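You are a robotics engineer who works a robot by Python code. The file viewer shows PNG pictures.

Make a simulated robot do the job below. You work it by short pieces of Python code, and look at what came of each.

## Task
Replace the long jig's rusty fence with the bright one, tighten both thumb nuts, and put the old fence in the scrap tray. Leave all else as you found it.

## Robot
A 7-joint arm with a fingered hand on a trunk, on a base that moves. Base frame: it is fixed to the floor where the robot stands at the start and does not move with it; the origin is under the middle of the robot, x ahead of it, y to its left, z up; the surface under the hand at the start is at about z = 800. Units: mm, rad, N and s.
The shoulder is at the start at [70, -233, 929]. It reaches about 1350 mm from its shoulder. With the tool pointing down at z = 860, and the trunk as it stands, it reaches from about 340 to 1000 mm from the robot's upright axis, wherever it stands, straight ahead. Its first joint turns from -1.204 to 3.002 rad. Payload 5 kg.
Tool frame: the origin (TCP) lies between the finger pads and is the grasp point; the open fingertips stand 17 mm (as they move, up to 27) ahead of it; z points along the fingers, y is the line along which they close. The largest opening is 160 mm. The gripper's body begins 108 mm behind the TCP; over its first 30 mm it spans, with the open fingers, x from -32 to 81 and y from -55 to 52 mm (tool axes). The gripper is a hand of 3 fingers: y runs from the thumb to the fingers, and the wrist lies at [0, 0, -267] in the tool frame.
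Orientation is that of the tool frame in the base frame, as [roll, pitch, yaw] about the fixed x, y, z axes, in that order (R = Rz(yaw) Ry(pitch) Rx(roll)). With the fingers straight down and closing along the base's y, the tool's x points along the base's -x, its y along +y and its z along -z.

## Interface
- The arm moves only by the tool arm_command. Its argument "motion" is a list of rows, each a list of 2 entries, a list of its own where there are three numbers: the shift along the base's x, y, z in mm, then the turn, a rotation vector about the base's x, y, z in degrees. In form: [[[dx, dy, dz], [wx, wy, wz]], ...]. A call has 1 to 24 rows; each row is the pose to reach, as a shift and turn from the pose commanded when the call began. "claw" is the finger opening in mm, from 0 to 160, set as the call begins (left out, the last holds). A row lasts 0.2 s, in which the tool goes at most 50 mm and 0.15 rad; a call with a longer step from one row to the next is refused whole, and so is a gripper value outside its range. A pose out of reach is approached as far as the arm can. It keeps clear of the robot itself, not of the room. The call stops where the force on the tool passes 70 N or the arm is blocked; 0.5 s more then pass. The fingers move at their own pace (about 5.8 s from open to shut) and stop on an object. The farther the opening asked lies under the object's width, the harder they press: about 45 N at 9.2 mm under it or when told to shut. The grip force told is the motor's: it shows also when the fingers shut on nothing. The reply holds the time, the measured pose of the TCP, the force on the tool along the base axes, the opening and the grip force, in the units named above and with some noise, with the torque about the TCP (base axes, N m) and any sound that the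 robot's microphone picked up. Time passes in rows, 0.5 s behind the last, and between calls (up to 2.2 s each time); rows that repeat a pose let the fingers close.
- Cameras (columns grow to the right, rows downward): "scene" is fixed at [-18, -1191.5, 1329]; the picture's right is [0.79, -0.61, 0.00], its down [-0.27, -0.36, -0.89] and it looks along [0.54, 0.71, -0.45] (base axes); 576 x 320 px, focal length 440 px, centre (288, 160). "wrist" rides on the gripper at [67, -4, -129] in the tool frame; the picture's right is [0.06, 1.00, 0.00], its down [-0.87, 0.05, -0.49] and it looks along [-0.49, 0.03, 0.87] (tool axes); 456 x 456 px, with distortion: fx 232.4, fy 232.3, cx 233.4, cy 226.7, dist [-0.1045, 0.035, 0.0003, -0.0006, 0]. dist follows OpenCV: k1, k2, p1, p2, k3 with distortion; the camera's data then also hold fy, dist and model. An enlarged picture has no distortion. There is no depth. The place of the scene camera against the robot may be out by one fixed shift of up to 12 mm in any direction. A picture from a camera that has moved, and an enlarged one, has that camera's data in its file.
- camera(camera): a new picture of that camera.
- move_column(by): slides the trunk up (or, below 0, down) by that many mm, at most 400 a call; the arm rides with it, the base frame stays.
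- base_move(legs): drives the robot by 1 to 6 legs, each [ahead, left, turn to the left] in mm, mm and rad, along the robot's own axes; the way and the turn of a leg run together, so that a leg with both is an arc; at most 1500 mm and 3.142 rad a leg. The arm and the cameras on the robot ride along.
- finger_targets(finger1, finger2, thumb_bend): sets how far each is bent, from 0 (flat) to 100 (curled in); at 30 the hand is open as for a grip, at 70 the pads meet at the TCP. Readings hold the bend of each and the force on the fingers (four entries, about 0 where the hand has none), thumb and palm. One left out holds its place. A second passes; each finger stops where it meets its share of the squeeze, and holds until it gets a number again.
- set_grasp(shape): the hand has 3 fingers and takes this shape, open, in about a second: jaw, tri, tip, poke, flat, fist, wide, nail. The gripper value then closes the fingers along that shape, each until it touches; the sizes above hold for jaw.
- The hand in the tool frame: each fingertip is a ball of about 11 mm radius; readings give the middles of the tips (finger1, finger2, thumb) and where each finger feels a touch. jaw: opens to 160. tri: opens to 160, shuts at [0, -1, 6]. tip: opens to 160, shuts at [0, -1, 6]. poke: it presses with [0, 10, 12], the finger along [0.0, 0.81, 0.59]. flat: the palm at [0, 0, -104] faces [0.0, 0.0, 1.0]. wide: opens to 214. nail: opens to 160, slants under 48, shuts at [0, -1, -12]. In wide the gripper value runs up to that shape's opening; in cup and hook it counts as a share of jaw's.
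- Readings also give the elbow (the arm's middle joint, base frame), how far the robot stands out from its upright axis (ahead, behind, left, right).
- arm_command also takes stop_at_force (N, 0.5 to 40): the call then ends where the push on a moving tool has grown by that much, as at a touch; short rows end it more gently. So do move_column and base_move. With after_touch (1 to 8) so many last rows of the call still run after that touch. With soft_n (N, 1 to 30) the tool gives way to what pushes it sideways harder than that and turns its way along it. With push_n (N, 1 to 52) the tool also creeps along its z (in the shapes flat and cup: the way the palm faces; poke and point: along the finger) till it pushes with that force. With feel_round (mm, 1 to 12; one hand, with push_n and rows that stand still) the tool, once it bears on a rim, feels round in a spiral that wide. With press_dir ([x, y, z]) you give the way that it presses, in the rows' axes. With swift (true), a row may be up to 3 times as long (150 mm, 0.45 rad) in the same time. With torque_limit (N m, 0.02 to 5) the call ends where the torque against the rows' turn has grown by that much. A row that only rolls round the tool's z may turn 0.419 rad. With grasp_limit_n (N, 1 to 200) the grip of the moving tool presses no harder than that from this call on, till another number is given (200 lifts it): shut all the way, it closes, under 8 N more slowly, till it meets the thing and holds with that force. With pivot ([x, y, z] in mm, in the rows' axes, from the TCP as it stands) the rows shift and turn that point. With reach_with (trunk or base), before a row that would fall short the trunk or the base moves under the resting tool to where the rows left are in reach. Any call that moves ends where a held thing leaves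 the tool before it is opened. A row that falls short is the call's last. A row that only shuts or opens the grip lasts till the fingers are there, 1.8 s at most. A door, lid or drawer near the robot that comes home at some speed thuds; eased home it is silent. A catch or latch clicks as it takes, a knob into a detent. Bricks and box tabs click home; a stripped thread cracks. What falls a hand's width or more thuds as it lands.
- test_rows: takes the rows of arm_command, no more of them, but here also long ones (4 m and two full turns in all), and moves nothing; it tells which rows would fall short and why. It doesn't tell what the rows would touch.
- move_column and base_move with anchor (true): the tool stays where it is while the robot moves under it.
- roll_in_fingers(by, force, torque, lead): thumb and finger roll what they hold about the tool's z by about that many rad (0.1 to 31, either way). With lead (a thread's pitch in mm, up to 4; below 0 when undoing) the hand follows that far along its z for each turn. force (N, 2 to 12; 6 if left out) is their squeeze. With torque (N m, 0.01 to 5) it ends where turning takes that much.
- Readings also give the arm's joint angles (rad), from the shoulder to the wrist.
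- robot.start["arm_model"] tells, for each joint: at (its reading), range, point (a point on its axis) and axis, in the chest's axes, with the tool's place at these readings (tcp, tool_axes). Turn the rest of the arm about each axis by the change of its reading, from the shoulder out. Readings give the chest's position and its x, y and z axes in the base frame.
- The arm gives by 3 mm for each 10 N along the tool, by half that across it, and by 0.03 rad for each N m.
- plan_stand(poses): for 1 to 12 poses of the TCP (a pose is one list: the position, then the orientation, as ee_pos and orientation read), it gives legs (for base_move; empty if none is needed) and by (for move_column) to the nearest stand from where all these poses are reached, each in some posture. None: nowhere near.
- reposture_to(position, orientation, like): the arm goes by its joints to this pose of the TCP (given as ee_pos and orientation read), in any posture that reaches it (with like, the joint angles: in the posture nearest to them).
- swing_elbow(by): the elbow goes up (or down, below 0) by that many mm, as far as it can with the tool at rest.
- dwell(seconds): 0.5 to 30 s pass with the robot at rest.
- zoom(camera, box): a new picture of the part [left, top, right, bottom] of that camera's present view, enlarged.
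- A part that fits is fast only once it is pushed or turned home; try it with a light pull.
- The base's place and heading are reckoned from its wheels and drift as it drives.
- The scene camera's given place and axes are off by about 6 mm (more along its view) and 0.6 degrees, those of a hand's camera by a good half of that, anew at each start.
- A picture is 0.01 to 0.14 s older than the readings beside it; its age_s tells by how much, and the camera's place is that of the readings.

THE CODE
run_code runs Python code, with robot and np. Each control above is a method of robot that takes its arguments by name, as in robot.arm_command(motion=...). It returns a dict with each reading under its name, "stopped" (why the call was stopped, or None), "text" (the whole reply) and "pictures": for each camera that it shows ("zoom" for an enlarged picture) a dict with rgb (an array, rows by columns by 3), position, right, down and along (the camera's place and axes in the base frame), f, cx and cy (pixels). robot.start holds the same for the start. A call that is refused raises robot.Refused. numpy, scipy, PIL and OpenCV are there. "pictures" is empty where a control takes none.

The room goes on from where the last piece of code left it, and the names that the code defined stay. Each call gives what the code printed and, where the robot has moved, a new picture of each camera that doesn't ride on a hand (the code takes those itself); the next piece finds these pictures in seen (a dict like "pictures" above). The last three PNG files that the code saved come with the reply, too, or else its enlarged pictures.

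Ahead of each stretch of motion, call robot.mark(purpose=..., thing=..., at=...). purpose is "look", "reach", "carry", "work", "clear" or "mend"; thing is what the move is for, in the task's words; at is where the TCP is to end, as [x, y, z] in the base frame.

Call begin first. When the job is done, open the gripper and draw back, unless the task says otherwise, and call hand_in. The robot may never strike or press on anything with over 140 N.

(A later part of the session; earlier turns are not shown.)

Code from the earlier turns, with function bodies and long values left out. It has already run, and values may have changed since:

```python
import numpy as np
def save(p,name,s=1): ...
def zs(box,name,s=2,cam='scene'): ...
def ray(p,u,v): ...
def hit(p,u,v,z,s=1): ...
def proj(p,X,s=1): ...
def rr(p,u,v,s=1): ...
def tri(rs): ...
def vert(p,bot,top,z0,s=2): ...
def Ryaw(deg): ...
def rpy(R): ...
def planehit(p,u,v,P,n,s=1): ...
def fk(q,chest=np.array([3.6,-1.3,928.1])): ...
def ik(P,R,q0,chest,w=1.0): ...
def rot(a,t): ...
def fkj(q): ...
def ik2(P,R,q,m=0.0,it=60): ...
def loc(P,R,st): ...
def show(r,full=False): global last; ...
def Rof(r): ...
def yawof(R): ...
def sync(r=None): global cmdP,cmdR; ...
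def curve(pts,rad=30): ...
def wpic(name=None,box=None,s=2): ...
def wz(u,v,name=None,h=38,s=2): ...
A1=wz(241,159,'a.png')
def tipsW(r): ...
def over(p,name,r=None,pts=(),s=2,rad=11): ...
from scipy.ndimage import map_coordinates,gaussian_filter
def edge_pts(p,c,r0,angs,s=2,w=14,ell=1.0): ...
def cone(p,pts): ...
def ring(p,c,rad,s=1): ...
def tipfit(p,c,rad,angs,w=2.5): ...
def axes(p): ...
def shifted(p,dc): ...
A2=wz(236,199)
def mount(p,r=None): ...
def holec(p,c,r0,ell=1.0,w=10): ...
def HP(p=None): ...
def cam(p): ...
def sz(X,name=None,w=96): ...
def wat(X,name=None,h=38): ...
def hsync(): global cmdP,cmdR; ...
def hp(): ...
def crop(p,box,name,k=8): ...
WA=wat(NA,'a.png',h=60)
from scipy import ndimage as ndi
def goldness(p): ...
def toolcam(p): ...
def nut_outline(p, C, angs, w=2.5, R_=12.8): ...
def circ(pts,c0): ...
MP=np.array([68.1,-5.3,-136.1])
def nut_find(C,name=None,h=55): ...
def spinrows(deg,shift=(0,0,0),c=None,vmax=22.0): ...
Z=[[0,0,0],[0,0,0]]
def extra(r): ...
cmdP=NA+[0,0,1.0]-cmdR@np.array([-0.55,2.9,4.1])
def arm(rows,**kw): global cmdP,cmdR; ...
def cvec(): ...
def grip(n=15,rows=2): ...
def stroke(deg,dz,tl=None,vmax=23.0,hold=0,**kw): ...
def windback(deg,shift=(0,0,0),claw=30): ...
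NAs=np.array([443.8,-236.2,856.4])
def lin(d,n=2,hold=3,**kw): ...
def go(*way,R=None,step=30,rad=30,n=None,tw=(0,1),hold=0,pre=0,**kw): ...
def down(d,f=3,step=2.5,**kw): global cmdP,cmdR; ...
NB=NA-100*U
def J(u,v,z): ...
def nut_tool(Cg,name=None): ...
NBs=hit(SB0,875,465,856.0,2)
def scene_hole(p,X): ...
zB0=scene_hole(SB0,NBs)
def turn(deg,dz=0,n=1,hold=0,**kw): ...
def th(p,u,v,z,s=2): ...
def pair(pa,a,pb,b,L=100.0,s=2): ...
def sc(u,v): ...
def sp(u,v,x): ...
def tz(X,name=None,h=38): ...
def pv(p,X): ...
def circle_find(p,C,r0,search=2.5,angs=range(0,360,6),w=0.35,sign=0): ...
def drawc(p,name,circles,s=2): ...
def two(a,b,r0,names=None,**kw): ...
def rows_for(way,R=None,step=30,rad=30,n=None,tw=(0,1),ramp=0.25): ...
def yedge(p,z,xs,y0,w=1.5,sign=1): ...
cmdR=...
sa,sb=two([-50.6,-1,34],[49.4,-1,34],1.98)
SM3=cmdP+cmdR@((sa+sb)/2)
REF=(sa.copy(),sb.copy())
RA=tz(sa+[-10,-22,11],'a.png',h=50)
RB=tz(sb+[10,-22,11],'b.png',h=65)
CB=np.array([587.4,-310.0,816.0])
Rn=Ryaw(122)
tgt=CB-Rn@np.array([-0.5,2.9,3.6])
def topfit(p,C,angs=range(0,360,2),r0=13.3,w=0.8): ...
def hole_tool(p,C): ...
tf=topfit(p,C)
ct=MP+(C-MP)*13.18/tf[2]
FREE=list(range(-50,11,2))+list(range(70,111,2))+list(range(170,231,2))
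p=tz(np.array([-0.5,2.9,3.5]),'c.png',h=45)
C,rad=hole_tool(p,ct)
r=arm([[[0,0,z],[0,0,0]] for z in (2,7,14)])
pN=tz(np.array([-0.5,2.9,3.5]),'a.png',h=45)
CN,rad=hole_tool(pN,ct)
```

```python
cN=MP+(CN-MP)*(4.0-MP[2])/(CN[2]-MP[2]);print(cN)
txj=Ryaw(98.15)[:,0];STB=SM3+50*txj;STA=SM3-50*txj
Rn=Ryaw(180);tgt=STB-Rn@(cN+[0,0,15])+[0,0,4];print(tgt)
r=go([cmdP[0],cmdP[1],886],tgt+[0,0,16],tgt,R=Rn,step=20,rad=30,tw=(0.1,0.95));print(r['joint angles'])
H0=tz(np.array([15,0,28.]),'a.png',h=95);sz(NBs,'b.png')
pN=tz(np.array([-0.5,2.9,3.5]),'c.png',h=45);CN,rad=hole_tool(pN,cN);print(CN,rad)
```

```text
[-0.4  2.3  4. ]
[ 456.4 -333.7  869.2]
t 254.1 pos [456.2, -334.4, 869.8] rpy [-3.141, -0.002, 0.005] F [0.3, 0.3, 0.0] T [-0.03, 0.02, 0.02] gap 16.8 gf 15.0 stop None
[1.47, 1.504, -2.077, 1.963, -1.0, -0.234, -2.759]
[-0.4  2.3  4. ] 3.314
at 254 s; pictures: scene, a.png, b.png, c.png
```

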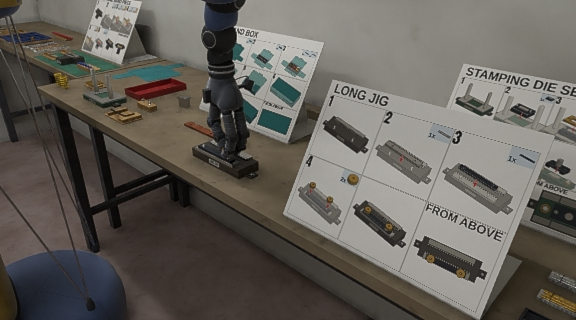

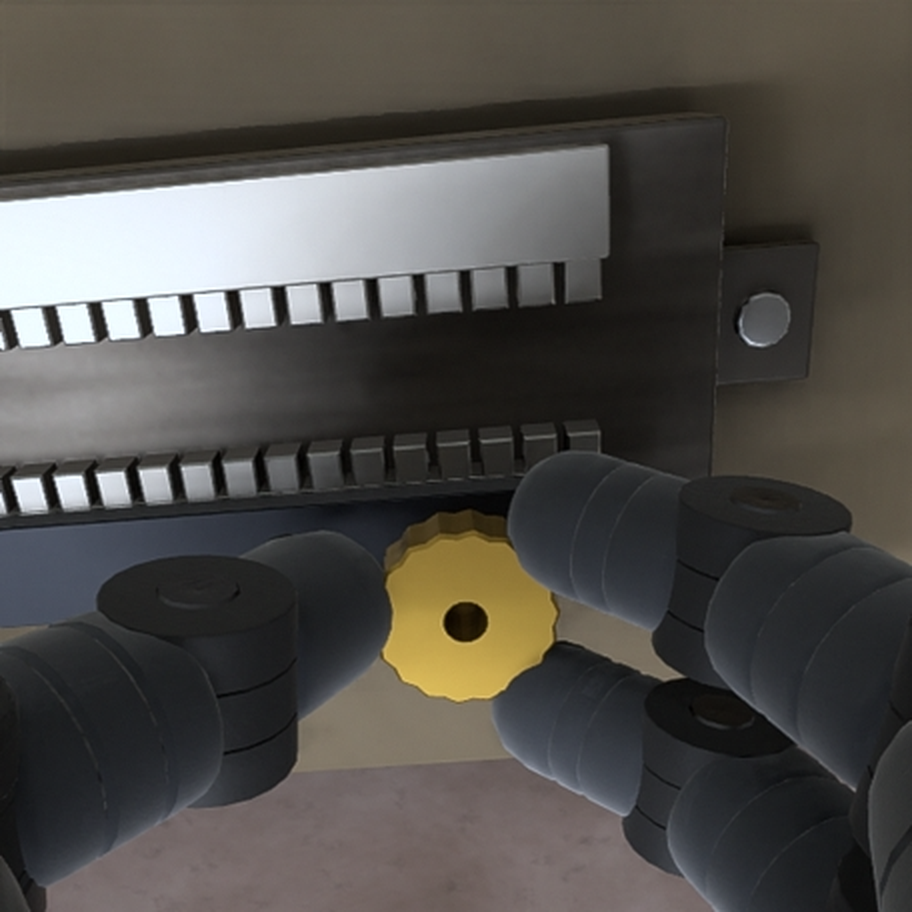

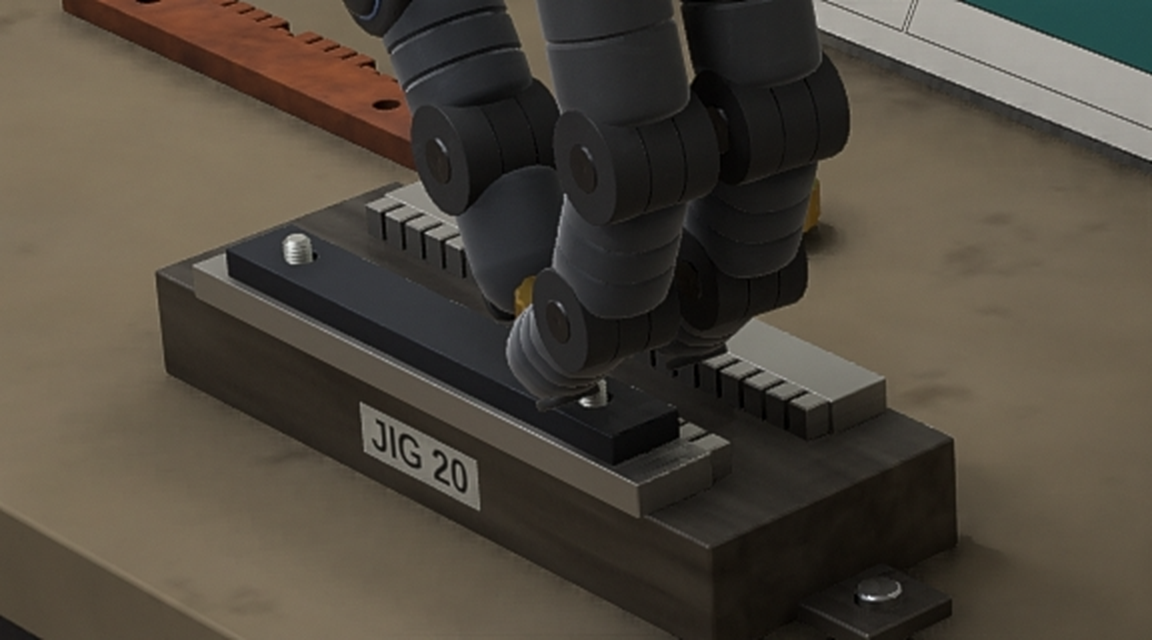

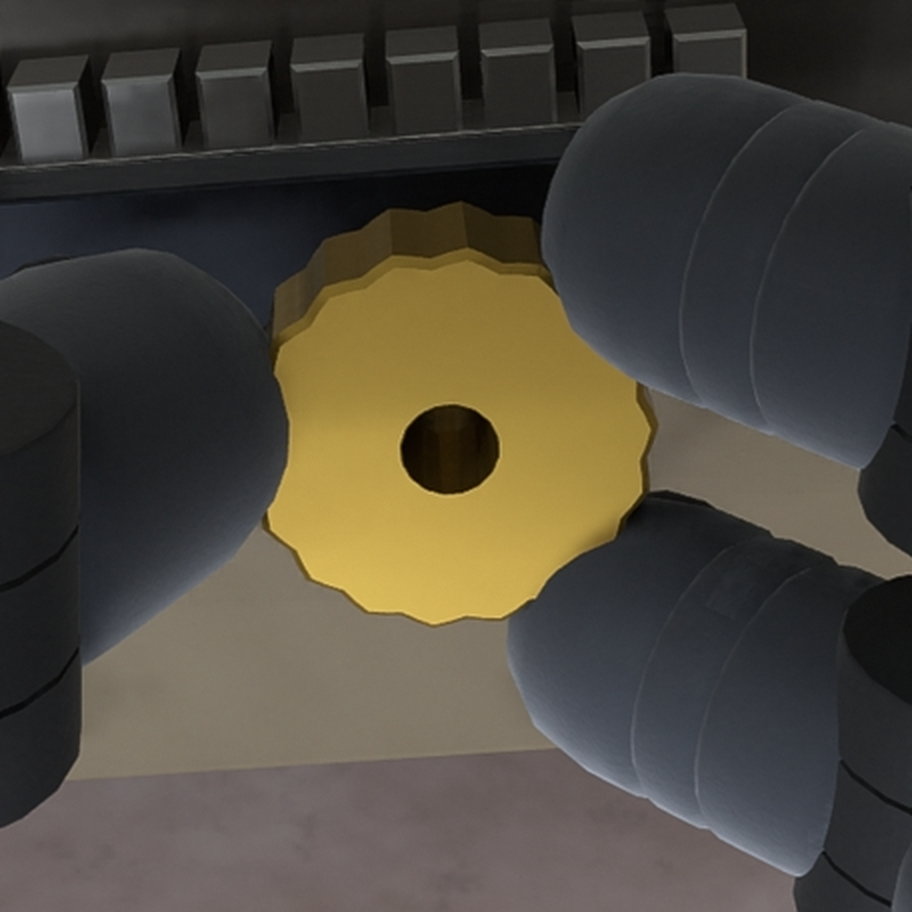

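```python
sa,sb=REF;zj_=sa[2]+11;e1=(sb-sa)/100;e2=np.array([-e1[1],e1[0],0])
def rel(X): d=X-sb;return np.array([d@e1,d@e2])
JC=np.array([rel(th(RB,119,278,zj_)),rel(th(RB,269,289,zj_)),rel(th(RA,132,546,zj_)),rel(th(RA,270,552,zj_))]);print(np.round(JC,2).tolist())
def jaw_pred(i):
    X=STB+JC[i,0]*txj+JC[i,1]*Ryaw(98.15)[:,1]-[0,0,11];return cmdR.T@(X-cmdP)
def jaw_pics():
    out=[]
    for k,nm in ((0,'a.png'),(2,'b.png')):
        p=tz((jaw_pred(k)+jaw_pred(k+1))/2);over(p,nm,None,[jaw_pred(k),jaw_pred(k+1)]);out.append(p);print([proj(p,jaw_pred(i),2) for i in (k,k+1)])
    return out
K=jaw_pics()
```

```text
[[25.69, -57.37], [25.66, -42.17], [-125.15, -57.37], [-125.06, -42.44]]
[array([442.5, 326.5]), array([442.5, 598.9])]
[array([410.4, 343.2]), array([513.4, 574.4])]
at 254 s; pictures: a.png, b.png
```

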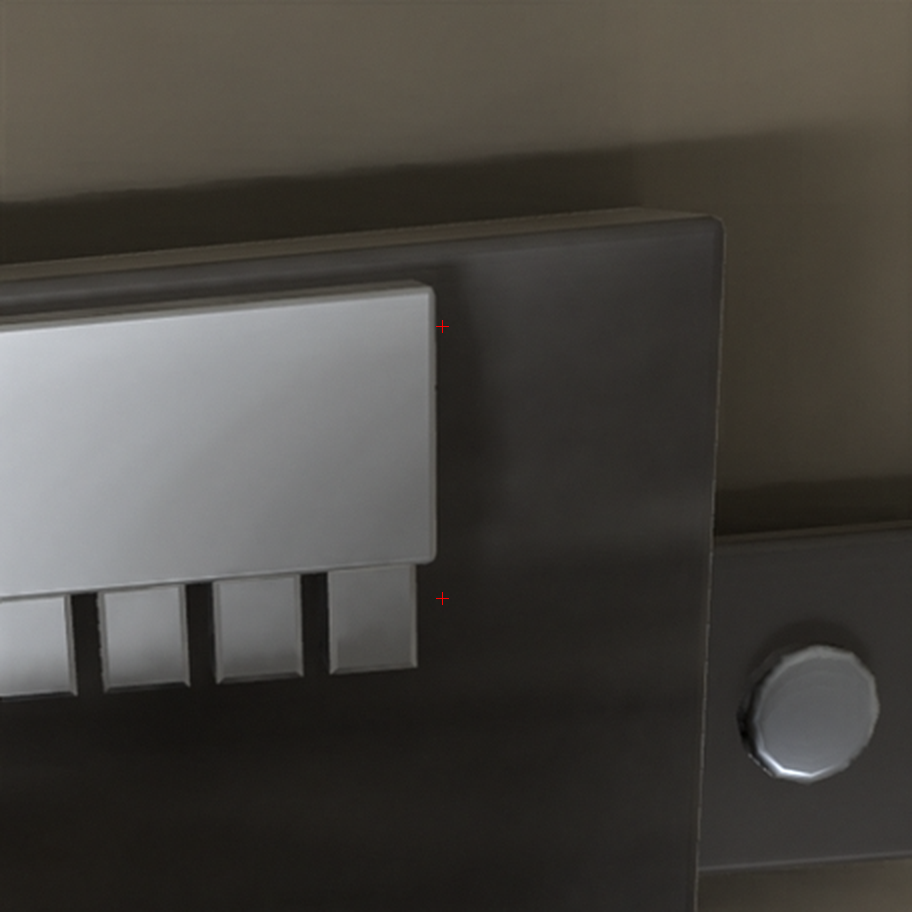

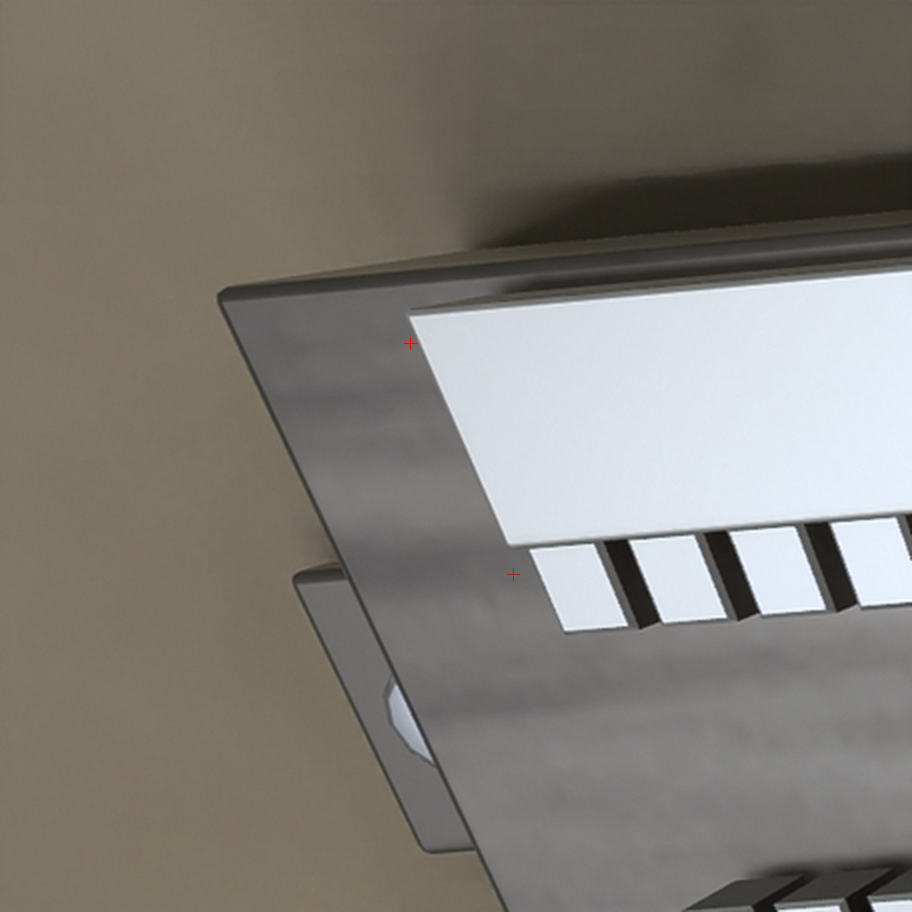

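```python
def solve_rel(obs,z0=None):
    P=np.array([th(p,u,v,0) for p,u,v,_ in obs])-MP;Q=np.array([o[3] for o in obs])
    zp=P[:,0]+1j*P[:,1];zq=Q[:,0]+1j*Q[:,1]
    A=np.c_[zq,np.ones(len(zq))];m,c=np.linalg.lstsq(A,zp,rcond=None)[0];k=1/abs(m)
    if z0 is not None:
        k=(z0[0]-MP[2])/-MP[2];m=np.exp(1j*z0[1])/k;c=(zp-m*zq).mean()
    return np.array([MP[0]+k*c.real,MP[1]+k*c.imag,MP[2]-k*MP[2]]),np.angle(m),np.round(np.abs(A@[m,c]-zp)*k,2).tolist()
o,an,e=solve_rel([(K[0],434,287,JC[0]),(K[0],436,561,JC[1]),(K[1],408,313,JC[2]),(K[1],510,548,JC[3])]);print(o,np.degrees(an),e)
TB=[rel(th(RB,*uv,zj_+0.5)) for uv in ((527,323),(526,383),(522,550),(521,602))];print(np.round(TB,2).tolist())
o2,_,e=solve_rel([(pN,747,28,TB[0]),(pN,670,32,TB[1]),(pN,460,53,TB[2]),(pN,386,58,TB[3])],(o[2]+0.5,an));print(o2,e,'nut',CN)
```

```text
[ 1.6  1.8 35.2] 81.69117201299719 [0.03, 0.03, 0.13, 0.13]
[[24.31, -15.8], [18.92, -15.75], [2.9, -15.74], [-2.43, -15.71]]
[ 1.3  1.6 35.7] [0.19, 0.24, 0.16, 0.13] nut [-0.4  2.3  4. ]
at 254 s; pictures: none, as the robot has not moved
```

```python
s=cmdR@np.array([1.8,-0.6,0]);z0=cmdP[2];P0=cmdP+s;R0_=cmdR.copy()
rows=[[(s*f+[0,0,-z]).tolist(),[0,0,0]] for f,z in ((.7,.8),(1,2),(1,3.2),(1,4.4),(1,5.6),(1,6.8),(1,8),(1,9.2),(1,10.4))]
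r=arm(rows,stop_at_force=3.5);extra(r);cmdP[:2]=P0[:2];cmdR=R0_;print('went down',z0-r['ee_pos'][2])
STB=STB+cmdR@np.array([2.0,-0.5,1.2]);STA=STB-100*txj
K=jaw_pics()
pN=tz(np.array([-0.5,2.9,3.5]),'c.png',h=45);CN,rad=hole_tool(pN,cN);print(CN,rad)
```

```text
t 256.0 pos [458.7, -333.7, 863.1] rpy [3.14, -0.001, 0.004] F [-2.9, -1.3, 1.5] T [-0.07, 0.0, 0.01] gap 16.9 gf 15.3 stop stopped in row 7: the force on the tool changed by as much as was asked; the commanded pose now lies on the row's line, as far along as the tool got
   (synced)
    bend: [67.0, 66.0, 65.0] | finger forces: [8.6, 9.2, 0.0, 0.0, 13.5, 0.0] | fingertips: [[14.7, 17.3, 5.8], [-15.1, 18.4, 5.6], [0.1, -20.1, 3.6]] | touch: [[9.8, 10.9, 5.7], [-8.9, 12.4, 6.3], [0.9, -10.6, 4.9]] | stopped in row 7: the force on the tool changed by as much as was asked; the commanded pose now lies on the row's line, as far along as the tool got
went down 6.09387232597237
[array([444.7, 328.6]), array([444. , 608.3])]
[array([403.8, 339.9]), array([511.8, 576.8])]
[-0.9  2.4  4. ] 3.305
at 256 s; pictures: scene, a.png, b.png, c.png
```

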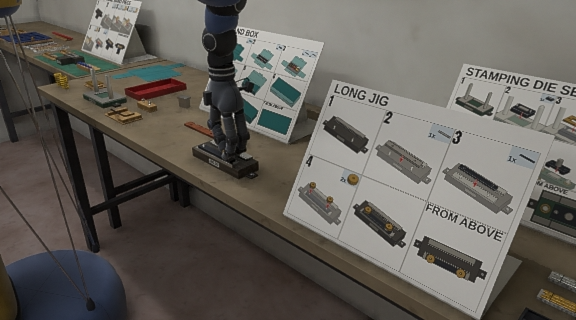

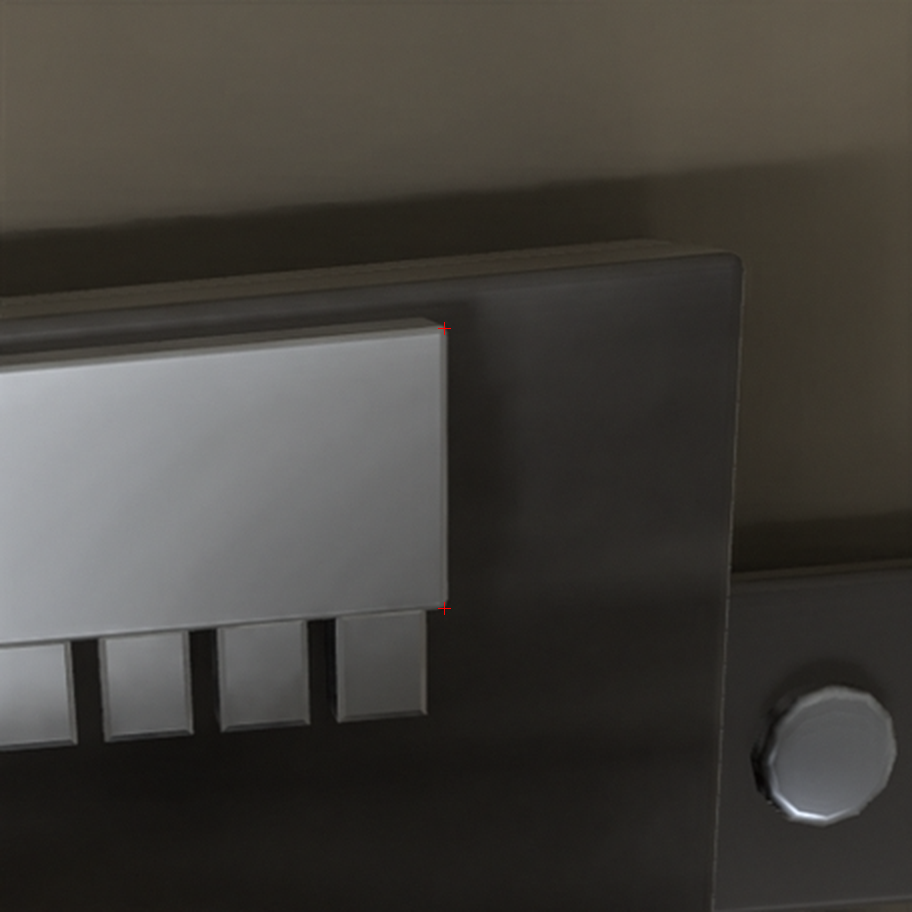

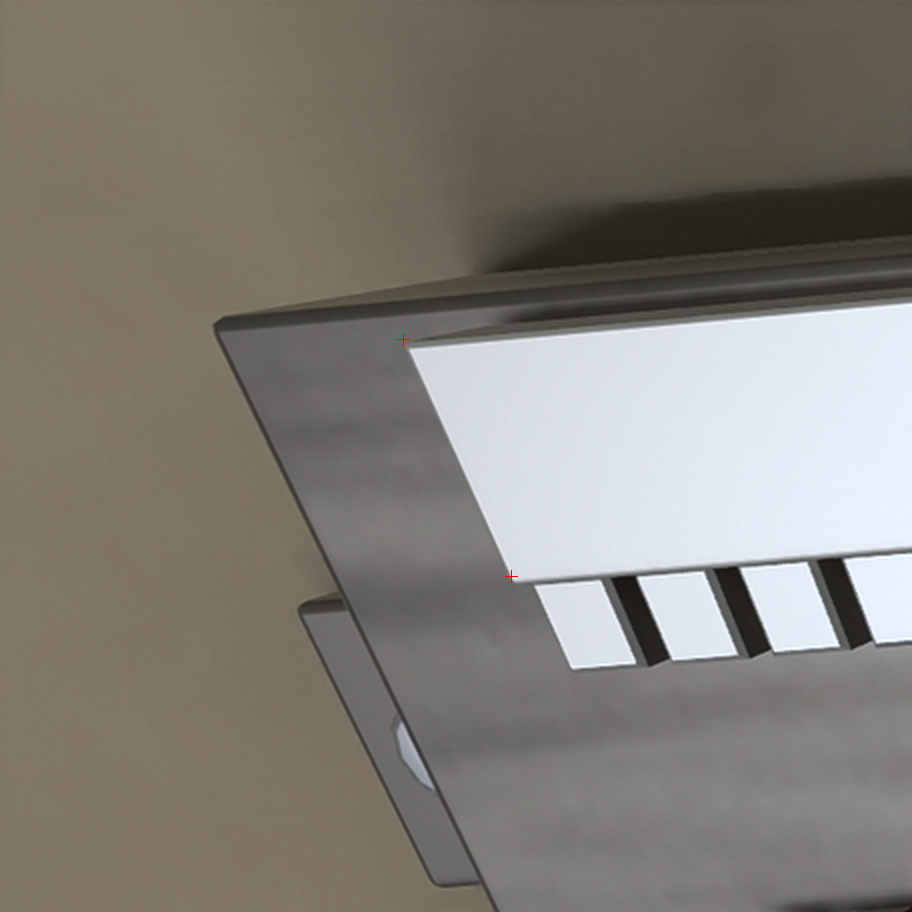

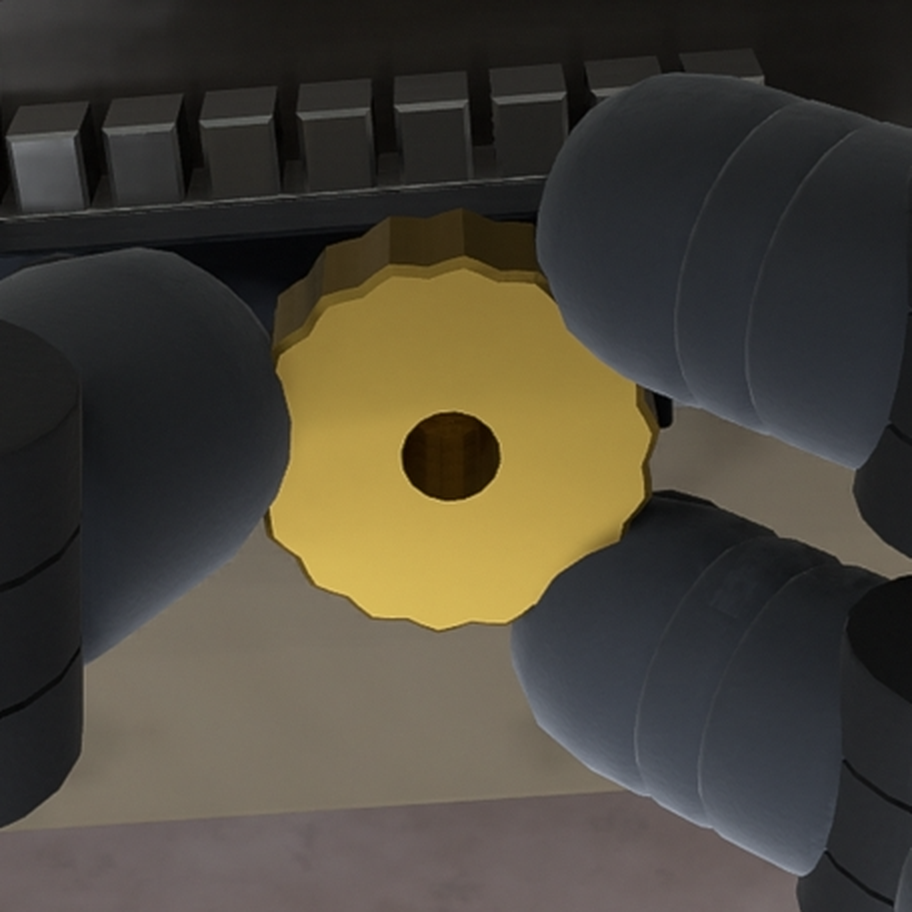

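```python
CT=np.array([-0.5,2.4,0])
robot.mark(purpose='work',thing='right thumb nut: screw on and tighten',at=(cmdP+[0,0,-3.5]).tolist())
s=np.array([-0.6,-0.15,-0.3])
rows=[[s.tolist(),[0,0,0]]]+[[(np.array(a)+s).tolist(),b] for a,b in spinrows(-320,(0,0,-0.9),cvec(),18)]
rows+=[rows[-1]]*2
r=arm(rows,torque_limit=0.15);extra(r)
pS=sz(NAs,'b.png');print('height',scene_hole(pS,NBs+[0,0,3.2])-zB0)
pN=tz(np.array([-0.5,2.9,3.5]),'c.png',h=45);CN,rad=hole_tool(pN,cN);print(CN,rad)
```

```text
t 260.5 pos [456.5, -334.7, 862.9] rpy [3.141, -0.004, 0.705] F [-1.5, -0.7, 0.9] T [0.0, -0.06, 0.01] gap 16.8 gf 15.5 stop None
    mean force: [-1.11, -0.39, 0.25] | bend: [67.0, 66.0, 65.0] | finger forces: [9.1, 8.2, 0.0, 0.0, 15.0, 0.1] | fingertips: [[14.7, 17.3, 5.8], [-15.1, 18.4, 5.6], [0.1, -20.1, 3.6]] | touch: [[10.7, 11.2, 6.0], [-9.7, 12.9, 6.4], [1.1, -11.6, 4.5]]
height 3.116528700553431
[-0.6  2.3  4. ] 3.31
at 261 s; pictures: scene, b.png, c.png
```

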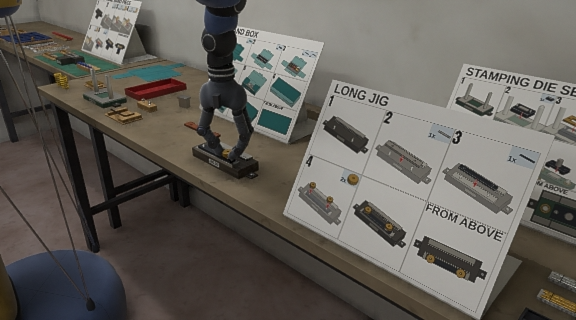

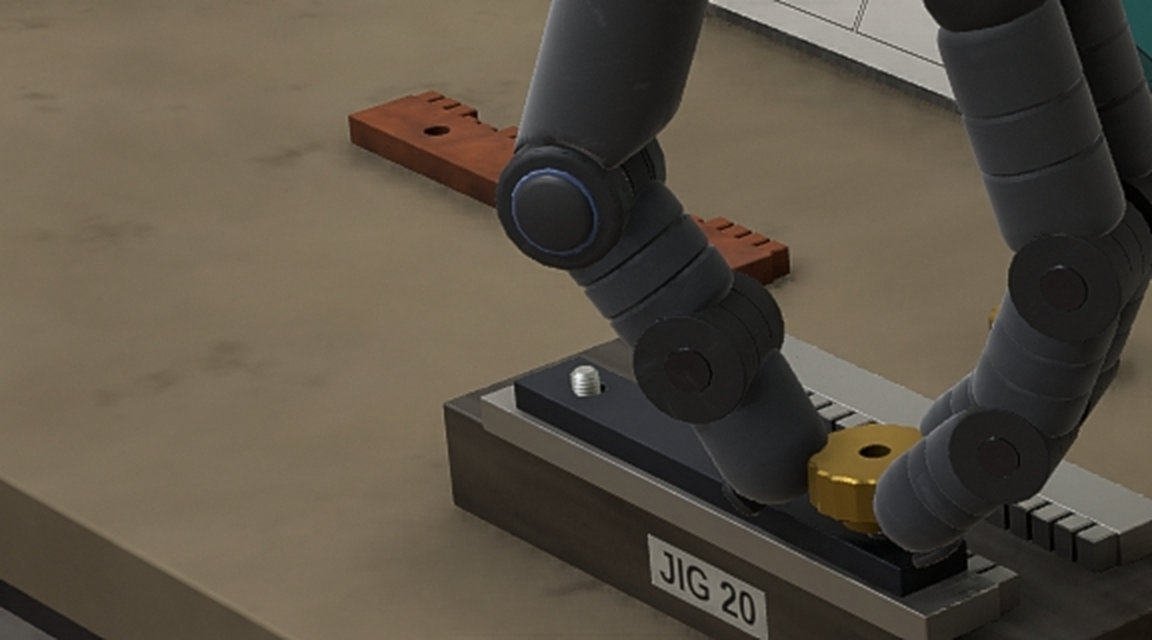

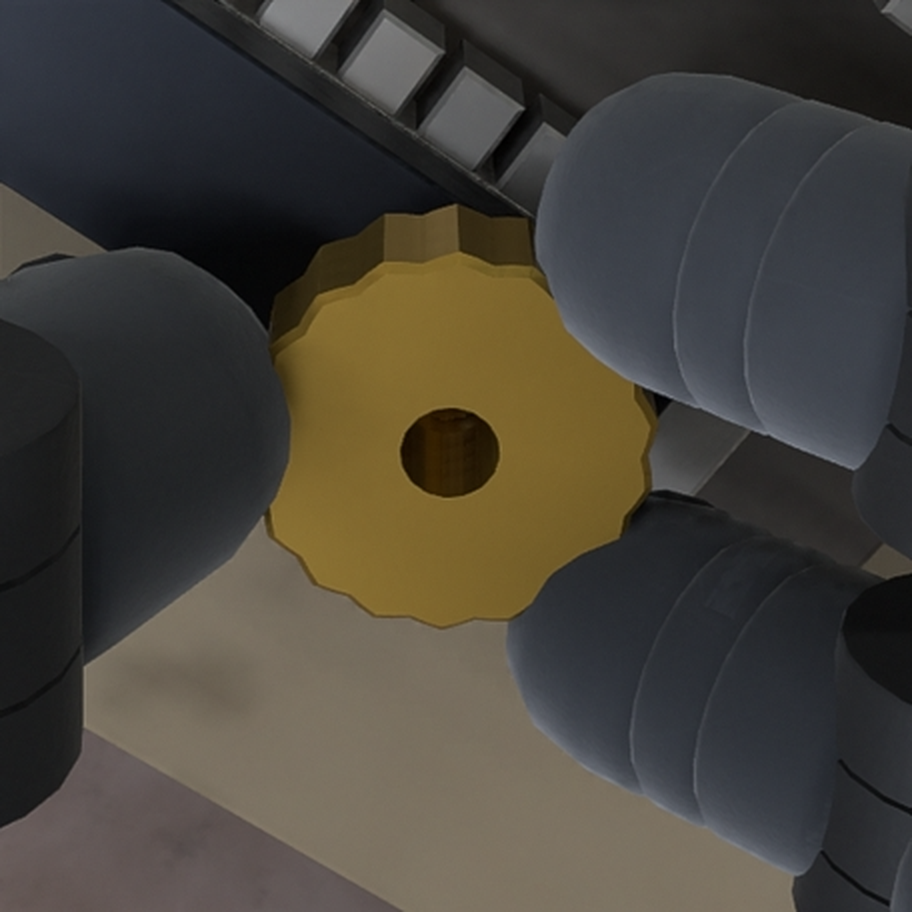

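```python
h=3.12;ok=True
for k in range(3):
    r=windback(320,(-0.2,-0.05,-0.3) if k==0 else (0,0,0))
    ct=nut_tool(cmdP+cmdR@np.array([-0.5,2.5,3.7]))
    if r['stopped'] or np.linalg.norm(ct[:2]-CT[:2])>2 or not 1.5<ct[2]<5.5: ok=False;break
    grip(15)
    r=stroke(-320,-0.89,tl=0.15)
    h2=scene_hole(sz(NAs,'b.png'),NBs+[0,0,h-0.89])-zB0;print('height',h2)
    if r['stopped'] or not abs(h-h2-0.89)<0.25: ok=False;break
    h=h2
print(ok,h);pN=tz(np.array([-0.5,2.9,3.5]),'c.png',h=45)
```

```text
t 265.1 pos [459.2, -333.1, 861.6] rpy [3.138, -0.002, 0.016] F [0.1, 0.4, 0.6] T [0.0, 0.06, 0.0] gap 30.7 gf 0.1 stop None
nut [ 457.7 -335.7  857.9] in tool [-1.22, 2.38, 3.49] n 201 sd 0.21
t 266.4 pos [458.4, -334.1, 860.2] rpy [3.138, 0.0, 0.01] F [0.2, 1.6, 0.0] T [0.01, 0.02, -0.03] gap 19.0 gf 14.4 stop None
    mean force: [0.05, 0.18, 0.19] | bend: [67.0, 66.0, 65.0] | finger forces: [5.7, 6.3, 0.0, 0.0, 13.2, 0.0] | fingertips: [[15.3, 18.3, 6.5], [-15.1, 18.1, 6.3], [0.2, -19.6, 3.6]] | touch: [[8.7, 12.2, 5.4], [-9.7, 12.7, 5.6], [-0.6, -10.9, 4.3]]
t 270.1 pos [456.6, -333.3, 859.8] rpy [-3.139, 0.0, 0.708] F [-0.3, 2.4, 0.4] T [0.02, 0.0, 0.01] gap 18.1 gf 12.9 stop None
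    bend: [67.0, 66.0, 66.0] | finger forces: [6.6, 6.0, 0.1, 0.0, 12.7, 0.0] | fingertips: [[15.3, 18.3, 6.5], [-15.0, 19.2, 6.4], [0.2, -19.6, 3.6]] | touch: [[9.4, 12.1, 6.6], [-10.4, 12.6, 5.6], [-1.4, -9.9, 4.4]]
height 2.2308034392140144
t 274.7 pos [458.5, -334.1, 862.1] rpy [3.138, -0.001, 0.008] F [0.2, 1.0, 0.5] T [0.0, 0.0, 0.03] gap 30.0 gf 0.1 stop None
nut [ 456.5 -335.6  857.1] in tool [-1.27, 1.74, 3.79] n 201 sd 0.21
t 276.0 pos [457.7, -333.9, 861.6] rpy [3.138, -0.001, 0.008] F [-1.4, -0.2, 0.6] T [-0.02, 0.02, -0.02] gap 17.4 gf 15.5 stop None
    mean force: [-0.08, -0.12, -0.24] | bend: [66.0, 67.0, 65.0] | finger forces: [6.2, 7.3, 0.0, 0.0, 13.0, 0.1] | fingertips: [[13.9, 18.0, 6.0], [-15.0, 18.0, 6.0], [0.8, -20.2, 4.0]] | touch: [[10.0, 11.9, 6.4], [-10.1, 11.5, 5.8], [0.3, -11.6, 3.9]]
t 279.7 pos [456.3, -333.1, 860.2] rpy [3.141, 0.0, 0.704] F [-3.2, 0.8, -0.1] T [-0.03, -0.01, 0.01] gap 17.2 gf 15.3 stop None
    bend: [66.0, 66.0, 65.0] | finger forces: [7.4, 7.7, 0.0, 0.1, 14.3, 0.0] | fingertips: [[13.9, 18.0, 6.0], [-15.0, 18.0, 6.0], [0.8, -20.2, 4.0]] | touch: [[9.7, 12.0, 5.9], [-8.6, 13.2, 6.4], [-0.3, -11.0, 3.9]]
height 1.3451039729341119
t 284.5 pos [457.9, -332.9, 860.2] rpy [3.14, -0.001, 0.013] F [0.1, 0.3, -0.9] T [0.05, -0.01, -0.03] gap 30.3 gf 0.1 stop None
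nut [ 457.2 -335.7  857.1] in tool [-0.37, 2.25, 3.44] n 201 sd 0.2
t 285.9 pos [457.8, -332.6, 859.9] rpy [3.141, -0.001, 0.008] F [-0.8, 1.5, -0.4] T [0.01, -0.03, 0.01] gap 17.1 gf 10.6 stop None
    mean force: [-0.47, 0.7, 0.2] | bend: [66.0, 66.0, 65.0] | finger forces: [4.1, 4.7, 0.0, 0.0, 10.9, 0.0] | fingertips: [[15.0, 17.8, 6.2], [-14.6, 18.0, 5.6], [0.3, -20.9, 5.5]] | touch: [[9.5, 11.8, 6.3], [-8.8, 12.9, 6.7], [1.3, -11.8, 5.2]]
t 290.0 pos [456.6, -334.0, 860.0] rpy [-3.139, 0.002, 0.717] F [-0.7, 2.3, 0.4] T [-0.03, 0.07, 0.17] gap 16.3 gf 15.1 stop stopped in row 15: the torque grew by the amount asked; the commanded pose is now the measured one
   (synced)
    bend: [66.0, 67.0, 65.0] | finger forces: [10.5, 7.0, 0.1, 0.0, 17.5, 0.0] | fingertips: [[15.0, 17.8, 6.2], [-14.7, 16.5, 6.5], [0.1, -20.9, 5.9]] | touch: [[10.3, 12.2, 5.7], [-8.5, 12.5, 7.3], [4.0, -16.0, 10.1]] | stopped in row 15: the torque grew by the amount asked; the commanded pose is now the measured one
height 0.4554068594909495
False 1.3451039729341119
at 290 s; pictures: scene, b.png, c.png
```

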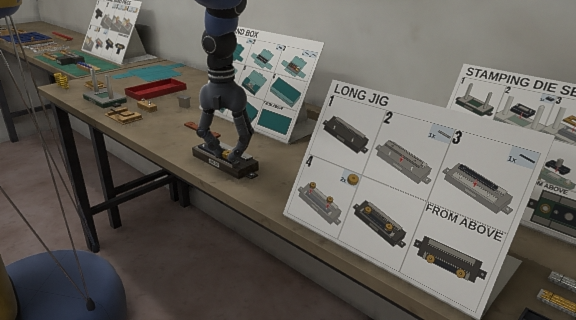

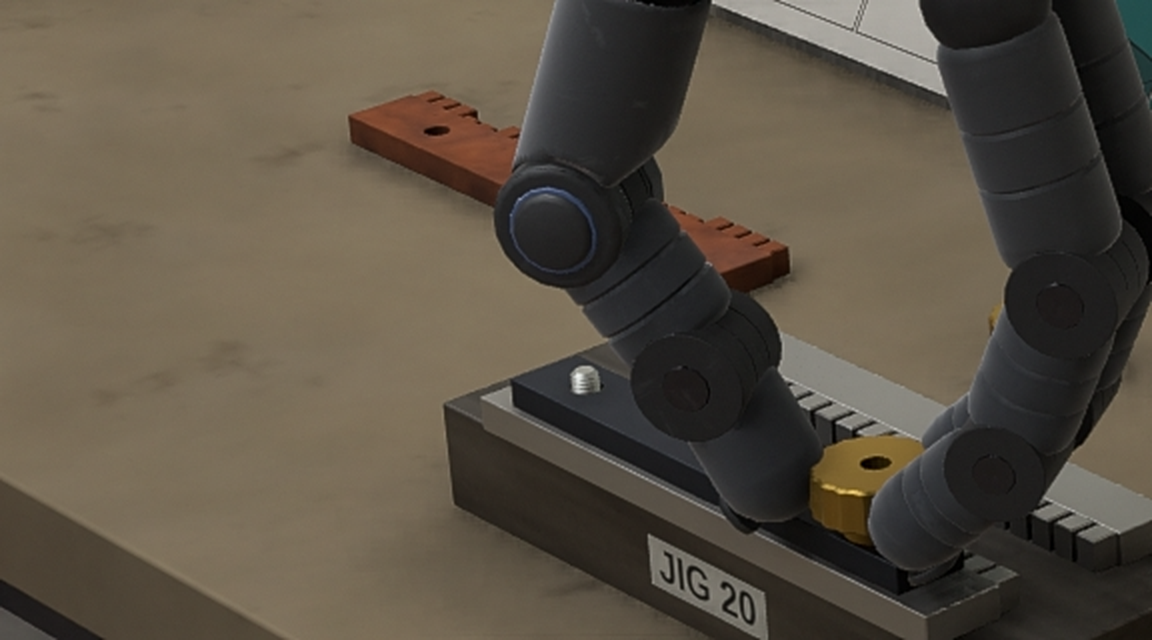

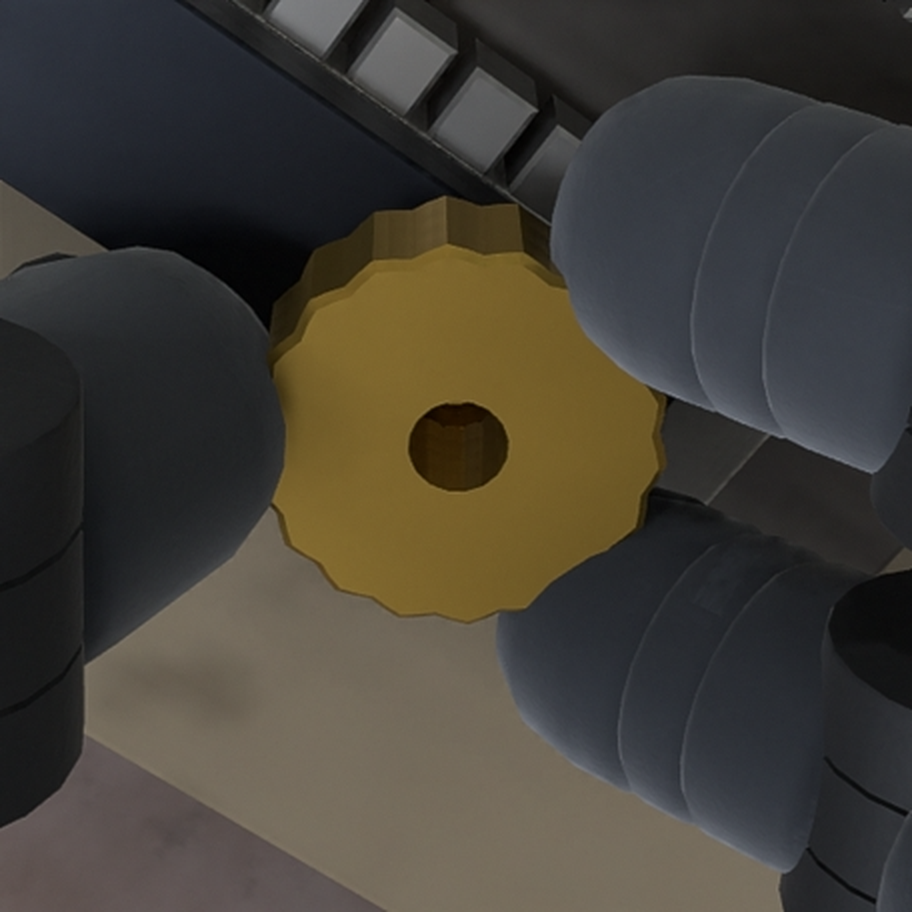

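```python
cmdR=Ryaw(yawof(cmdR))
r=windback(311,(0,0,0.8))
ct=nut_tool(cmdP+cmdR@np.array([-0.5,2.5,4.2]))
grip(25,3)
r=stroke(-145,-0.3,tl=0.2,vmax=15,hold=2)
log=[]
if r['stopped'] is None:
    for k in range(8):
        r=turn(-6,0,torque_limit=0.3);log.append(r['ft_torque'][2])
        if r['ft_torque'][2]>0.1 or r['stopped']: break
extra(r);print(log,yawof(cmdR))
h2=scene_hole(sz(NAs,'b.png'),NBs)-zB0;print('height',h2);pN=tz(np.array([-0.5,2.9,3.5]),'c.png',h=45)
```

```text
t 294.7 pos [457.0, -333.5, 859.7] rpy [3.14, -0.003, -0.139] F [0.0, 0.6, 1.1] T [-0.02, -0.02, -0.03] gap 30.2 gf 0.1 stop None
nut [ 459.1 -335.2  855.5] in tool [0.42, 1.61, 4.7] n 197 sd 0.2
t 296.3 pos [457.7, -333.3, 858.7] rpy [3.141, 0.0, -0.145] F [-0.9, 2.5, 0.9] T [0.01, 0.02, -0.04] gap 17.6 gf 25.0 stop None
    mean force: [-0.35, 1.35, 1.23] | bend: [66.0, 68.0, 65.0] | finger forces: [12.5, 10.8, 0.1, 0.0, 23.3, 0.0] | fingertips: [[14.8, 18.4, 6.0], [-15.3, 15.8, 5.3], [-0.6, -20.3, 3.7]] | touch: [[10.7, 12.1, 5.6], [-9.2, 12.1, 4.6], [-0.1, -12.0, 5.2]]
t 299.0 pos [460.6, -337.6, 858.5] rpy [3.136, 0.001, -2.669] F [6.2, 2.3, 0.0] T [0.05, -0.04, 0.01] gap 17.6 gf 25.1 stop None
    mean force: [7.12, 2.69, 0.11] | bend: [67.0, 68.0, 65.0] | finger forces: [13.3, 13.2, 0.0, 0.0, 22.8, 0.0] | fingertips: [[14.8, 18.4, 6.0], [-14.8, 16.0, 6.4], [-0.6, -20.3, 3.7]] | touch: [[11.3, 12.1, 5.1], [-8.8, 12.1, 5.8], [0.9, -11.0, 4.8]]
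t 299.6 pos [460.4, -337.7, 858.5] rpy [3.14, 0.001, -2.778] F [6.2, 0.9, 0.8] T [0.05, -0.01, -0.01] gap 17.6 gf 25.5 stop None
t 300.0 pos [460.2, -338.0, 858.5] rpy [3.141, 0.004, -2.876] F [7.0, 2.4, 0.4] T [0.05, -0.03, 0.03] gap 17.6 gf 25.1 stop None
t 300.6 pos [459.3, -337.8, 858.0] rpy [3.138, 0.002, -2.983] F [6.2, 1.8, -0.3] T [0.06, 0.0, 0.02] gap 17.0 gf 25.0 stop None
t 301.1 pos [459.0, -338.1, 858.0] rpy [3.135, 0.006, -3.094] F [6.5, 2.2, -0.2] T [0.07, -0.01, 0.0] gap 17.0 gf 25.4 stop None
t 301.6 pos [458.8, -338.2, 858.0] rpy [3.136, 0.004, 3.092] F [6.8, 1.9, 0.7] T [0.07, -0.05, 0.03] gap 17.0 gf 24.9 stop None
t 302.1 pos [458.9, -338.0, 858.2] rpy [3.139, 0.006, 2.983] F [9.0, -0.7, 0.2] T [0.1, -0.09, 0.04] gap 17.0 gf 24.8 stop None
t 302.6 pos [458.6, -338.0, 858.2] rpy [3.135, 0.003, 2.877] F [6.2, -3.3, -0.1] T [0.04, -0.07, 0.05] gap 17.0 gf 25.0 stop None
t 303.3 pos [458.2, -338.7, 858.2] rpy [3.139, 0.005, 2.776] F [7.9, -2.4, 0.5] T [0.07, -0.03, 0.08] gap 17.0 gf 24.8 stop None
    bend: [67.0, 67.0, 66.0] | finger forces: [16.2, 13.9, 0.0, 0.0, 21.9, 0.1] | fingertips: [[14.8, 18.4, 6.0], [-15.3, 16.7, 6.0], [0.4, -19.3, 4.3]] | touch: [[9.8, 11.5, 7.1], [-9.0, 11.5, 6.4], [1.2, -11.3, 3.8]]
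[-0.01, 0.03, 0.02, 0.0, 0.03, 0.04, 0.05, 0.08] -20.919223185804537
height nan
at 303 s; pictures: scene, b.png, c.png
```

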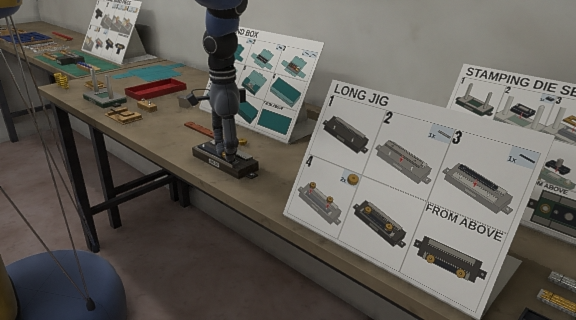

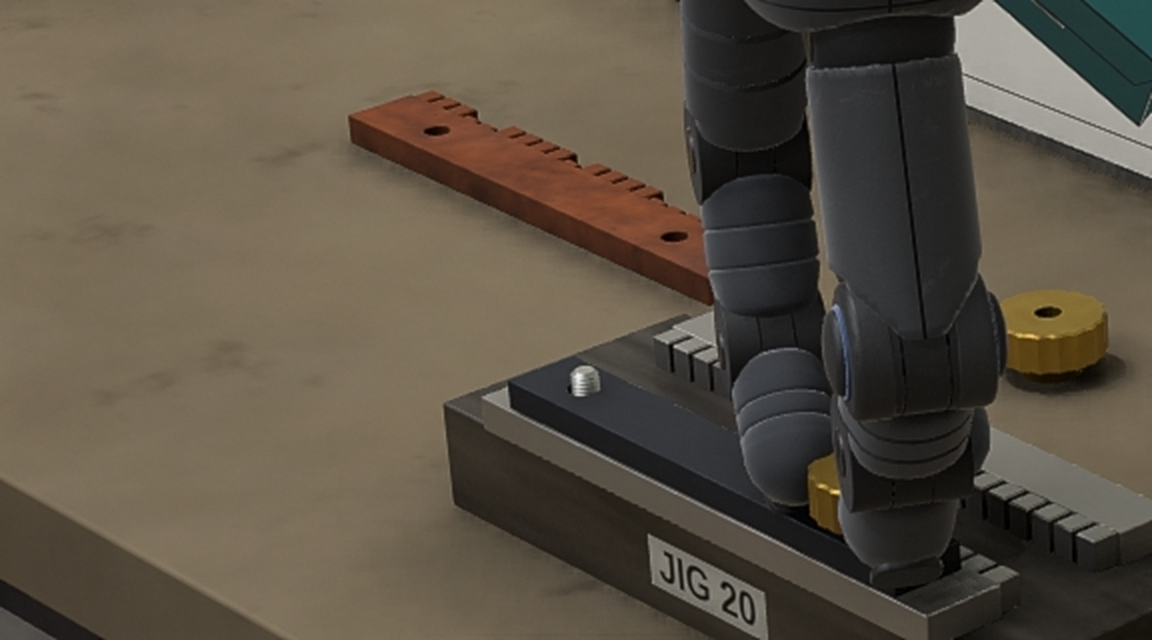

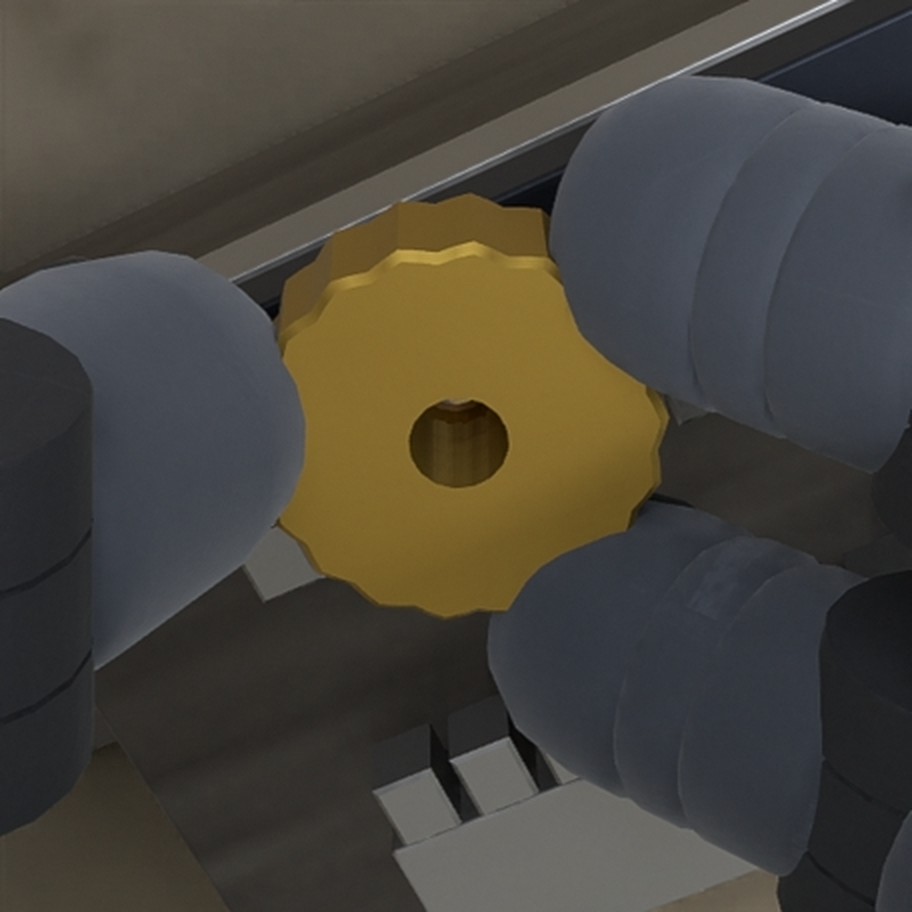

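```python
def turn(deg,shift=(0,0,0),n=1,hold=0,**kw):
    c=cvec();rows=[]
    for k in range(n):
        x=(k+1)/n;rows.append([(np.array(shift,float)*x+c-rot([0,0,1],np.radians(deg*x))@c).tolist(),[0,0,float(deg*x)]])
    return arm(rows+[rows[-1]]*hold,**kw)
def phase(name=None):
    p=tz(np.array([-0.5,2.9,3.5]),name,h=45);C,_=hole_tool(p,np.array([-0.4,2.7,4.2]))
    G=gaussian_filter(goldness(p),0.8);angs=np.arange(175,235,1.);t=np.radians(angs);D=np.c_[np.cos(t),np.sin(t),0*t];rs=np.arange(12.6,14.8,0.02)
    u,v=pv(p,C+[0,0,.4]+D[:,None]*rs[None,:,None]);rr_=rs[(-np.gradient(map_coordinates(G,[v,u],order=3),axis=1)).argmax(1)]
    return round(float(np.degrees(np.angle(((rr_-rr_.mean())*np.exp(18j*t)).sum()))/18),1)
print('phase',phase())
for k in range(8):
    r=turn(-8,(1.2,-0.3,0.1) if k==0 else (0,0,0));print('   yaw',round(yawof(cmdR)),'phase',phase(),r['touch'], [l for l in r['text'].split('\n') if 'sound' in l or 'heard' in l])
    if r['ft_torque'][2]>0.27 or r['stopped']: break
phase('c.png');sz(NAs,'b.png')
```

```text
phase -0.4
t 303.9 pos [457.9, -338.9, 857.9] rpy [3.135, -0.002, 2.634] F [5.7, -0.8, -0.1] T [0.05, -0.05, 0.04] gap 17.4 gf 25.0 stop None
   yaw -29 phase 0.1 [[11.9, 12.3, 5.4], [-8.7, 12.5, 6.3], [1.4, -11.5, 3.5]] []
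t 304.5 pos [456.3, -338.8, 859.0] rpy [3.137, 0.001, 2.493] F [2.9, -2.1, -0.4] T [0.04, -0.05, 0.06] gap 17.4 gf 24.8 stop None
   yaw -37 phase -0.3 [[11.2, 12.2, 6.8], [-8.7, 11.4, 5.5], [1.6, -11.4, 4.1]] []
t 305.0 pos [455.8, -338.8, 859.1] rpy [3.137, -0.001, 2.359] F [5.0, -0.8, 0.2] T [-0.01, -0.09, 0.08] gap 17.4 gf 25.0 stop None
   yaw -45 phase -0.1 [[10.9, 11.8, 6.3], [-9.2, 12.5, 5.4], [0.9, -9.8, 4.5]] []
t 305.5 pos [455.5, -338.2, 858.4] rpy [3.136, -0.001, 2.213] F [3.0, -1.7, -0.2] T [0.0, -0.03, 0.03] gap 17.3 gf 24.7 stop None
   yaw -53 phase -0.2 [[10.6, 11.8, 5.7], [-9.2, 12.5, 6.5], [1.7, -9.7, 4.2]] []
t 306.0 pos [455.3, -338.0, 858.4] rpy [3.137, -0.001, 2.075] F [1.1, -2.7, 0.0] T [0.03, -0.02, 0.03] gap 17.3 gf 25.2 stop None
   yaw -61 phase -0.3 [[11.2, 12.2, 5.6], [-9.6, 12.2, 6.1], [1.1, -10.6, 3.8]] []
t 306.6 pos [455.5, -337.3, 858.7] rpy [3.137, 0.0, 1.934] F [1.2, -3.7, 0.1] T [0.01, -0.01, 0.05] gap 17.3 gf 25.0 stop None
   yaw -69 phase -0.5 [[10.6, 12.3, 6.2], [-8.7, 12.2, 5.6], [0.2, -11.1, 5.0]] []
t 307.1 pos [455.3, -337.1, 858.7] rpy [3.137, 0.001, 1.8] F [0.6, -3.0, 0.2] T [-0.01, 0.01, 0.08] gap 17.3 gf 25.4 stop None
   yaw -77 phase -1.6 [[11.0, 11.4, 6.7], [-9.0, 11.5, 5.6], [0.4, -10.8, 4.0]] []
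t 307.6 pos [455.9, -336.9, 858.0] rpy [3.136, -0.002, 1.656] F [0.5, -2.2, 0.0] T [-0.04, -0.04, 0.11] gap 17.3 gf 25.0 stop None
   yaw -85 phase -1.5 [[10.2, 12.3, 6.2], [-8.3, 11.5, 6.6], [0.6, -11.1, 4.7]] []
at 308 s; pictures: scene, c.png, b.png
```

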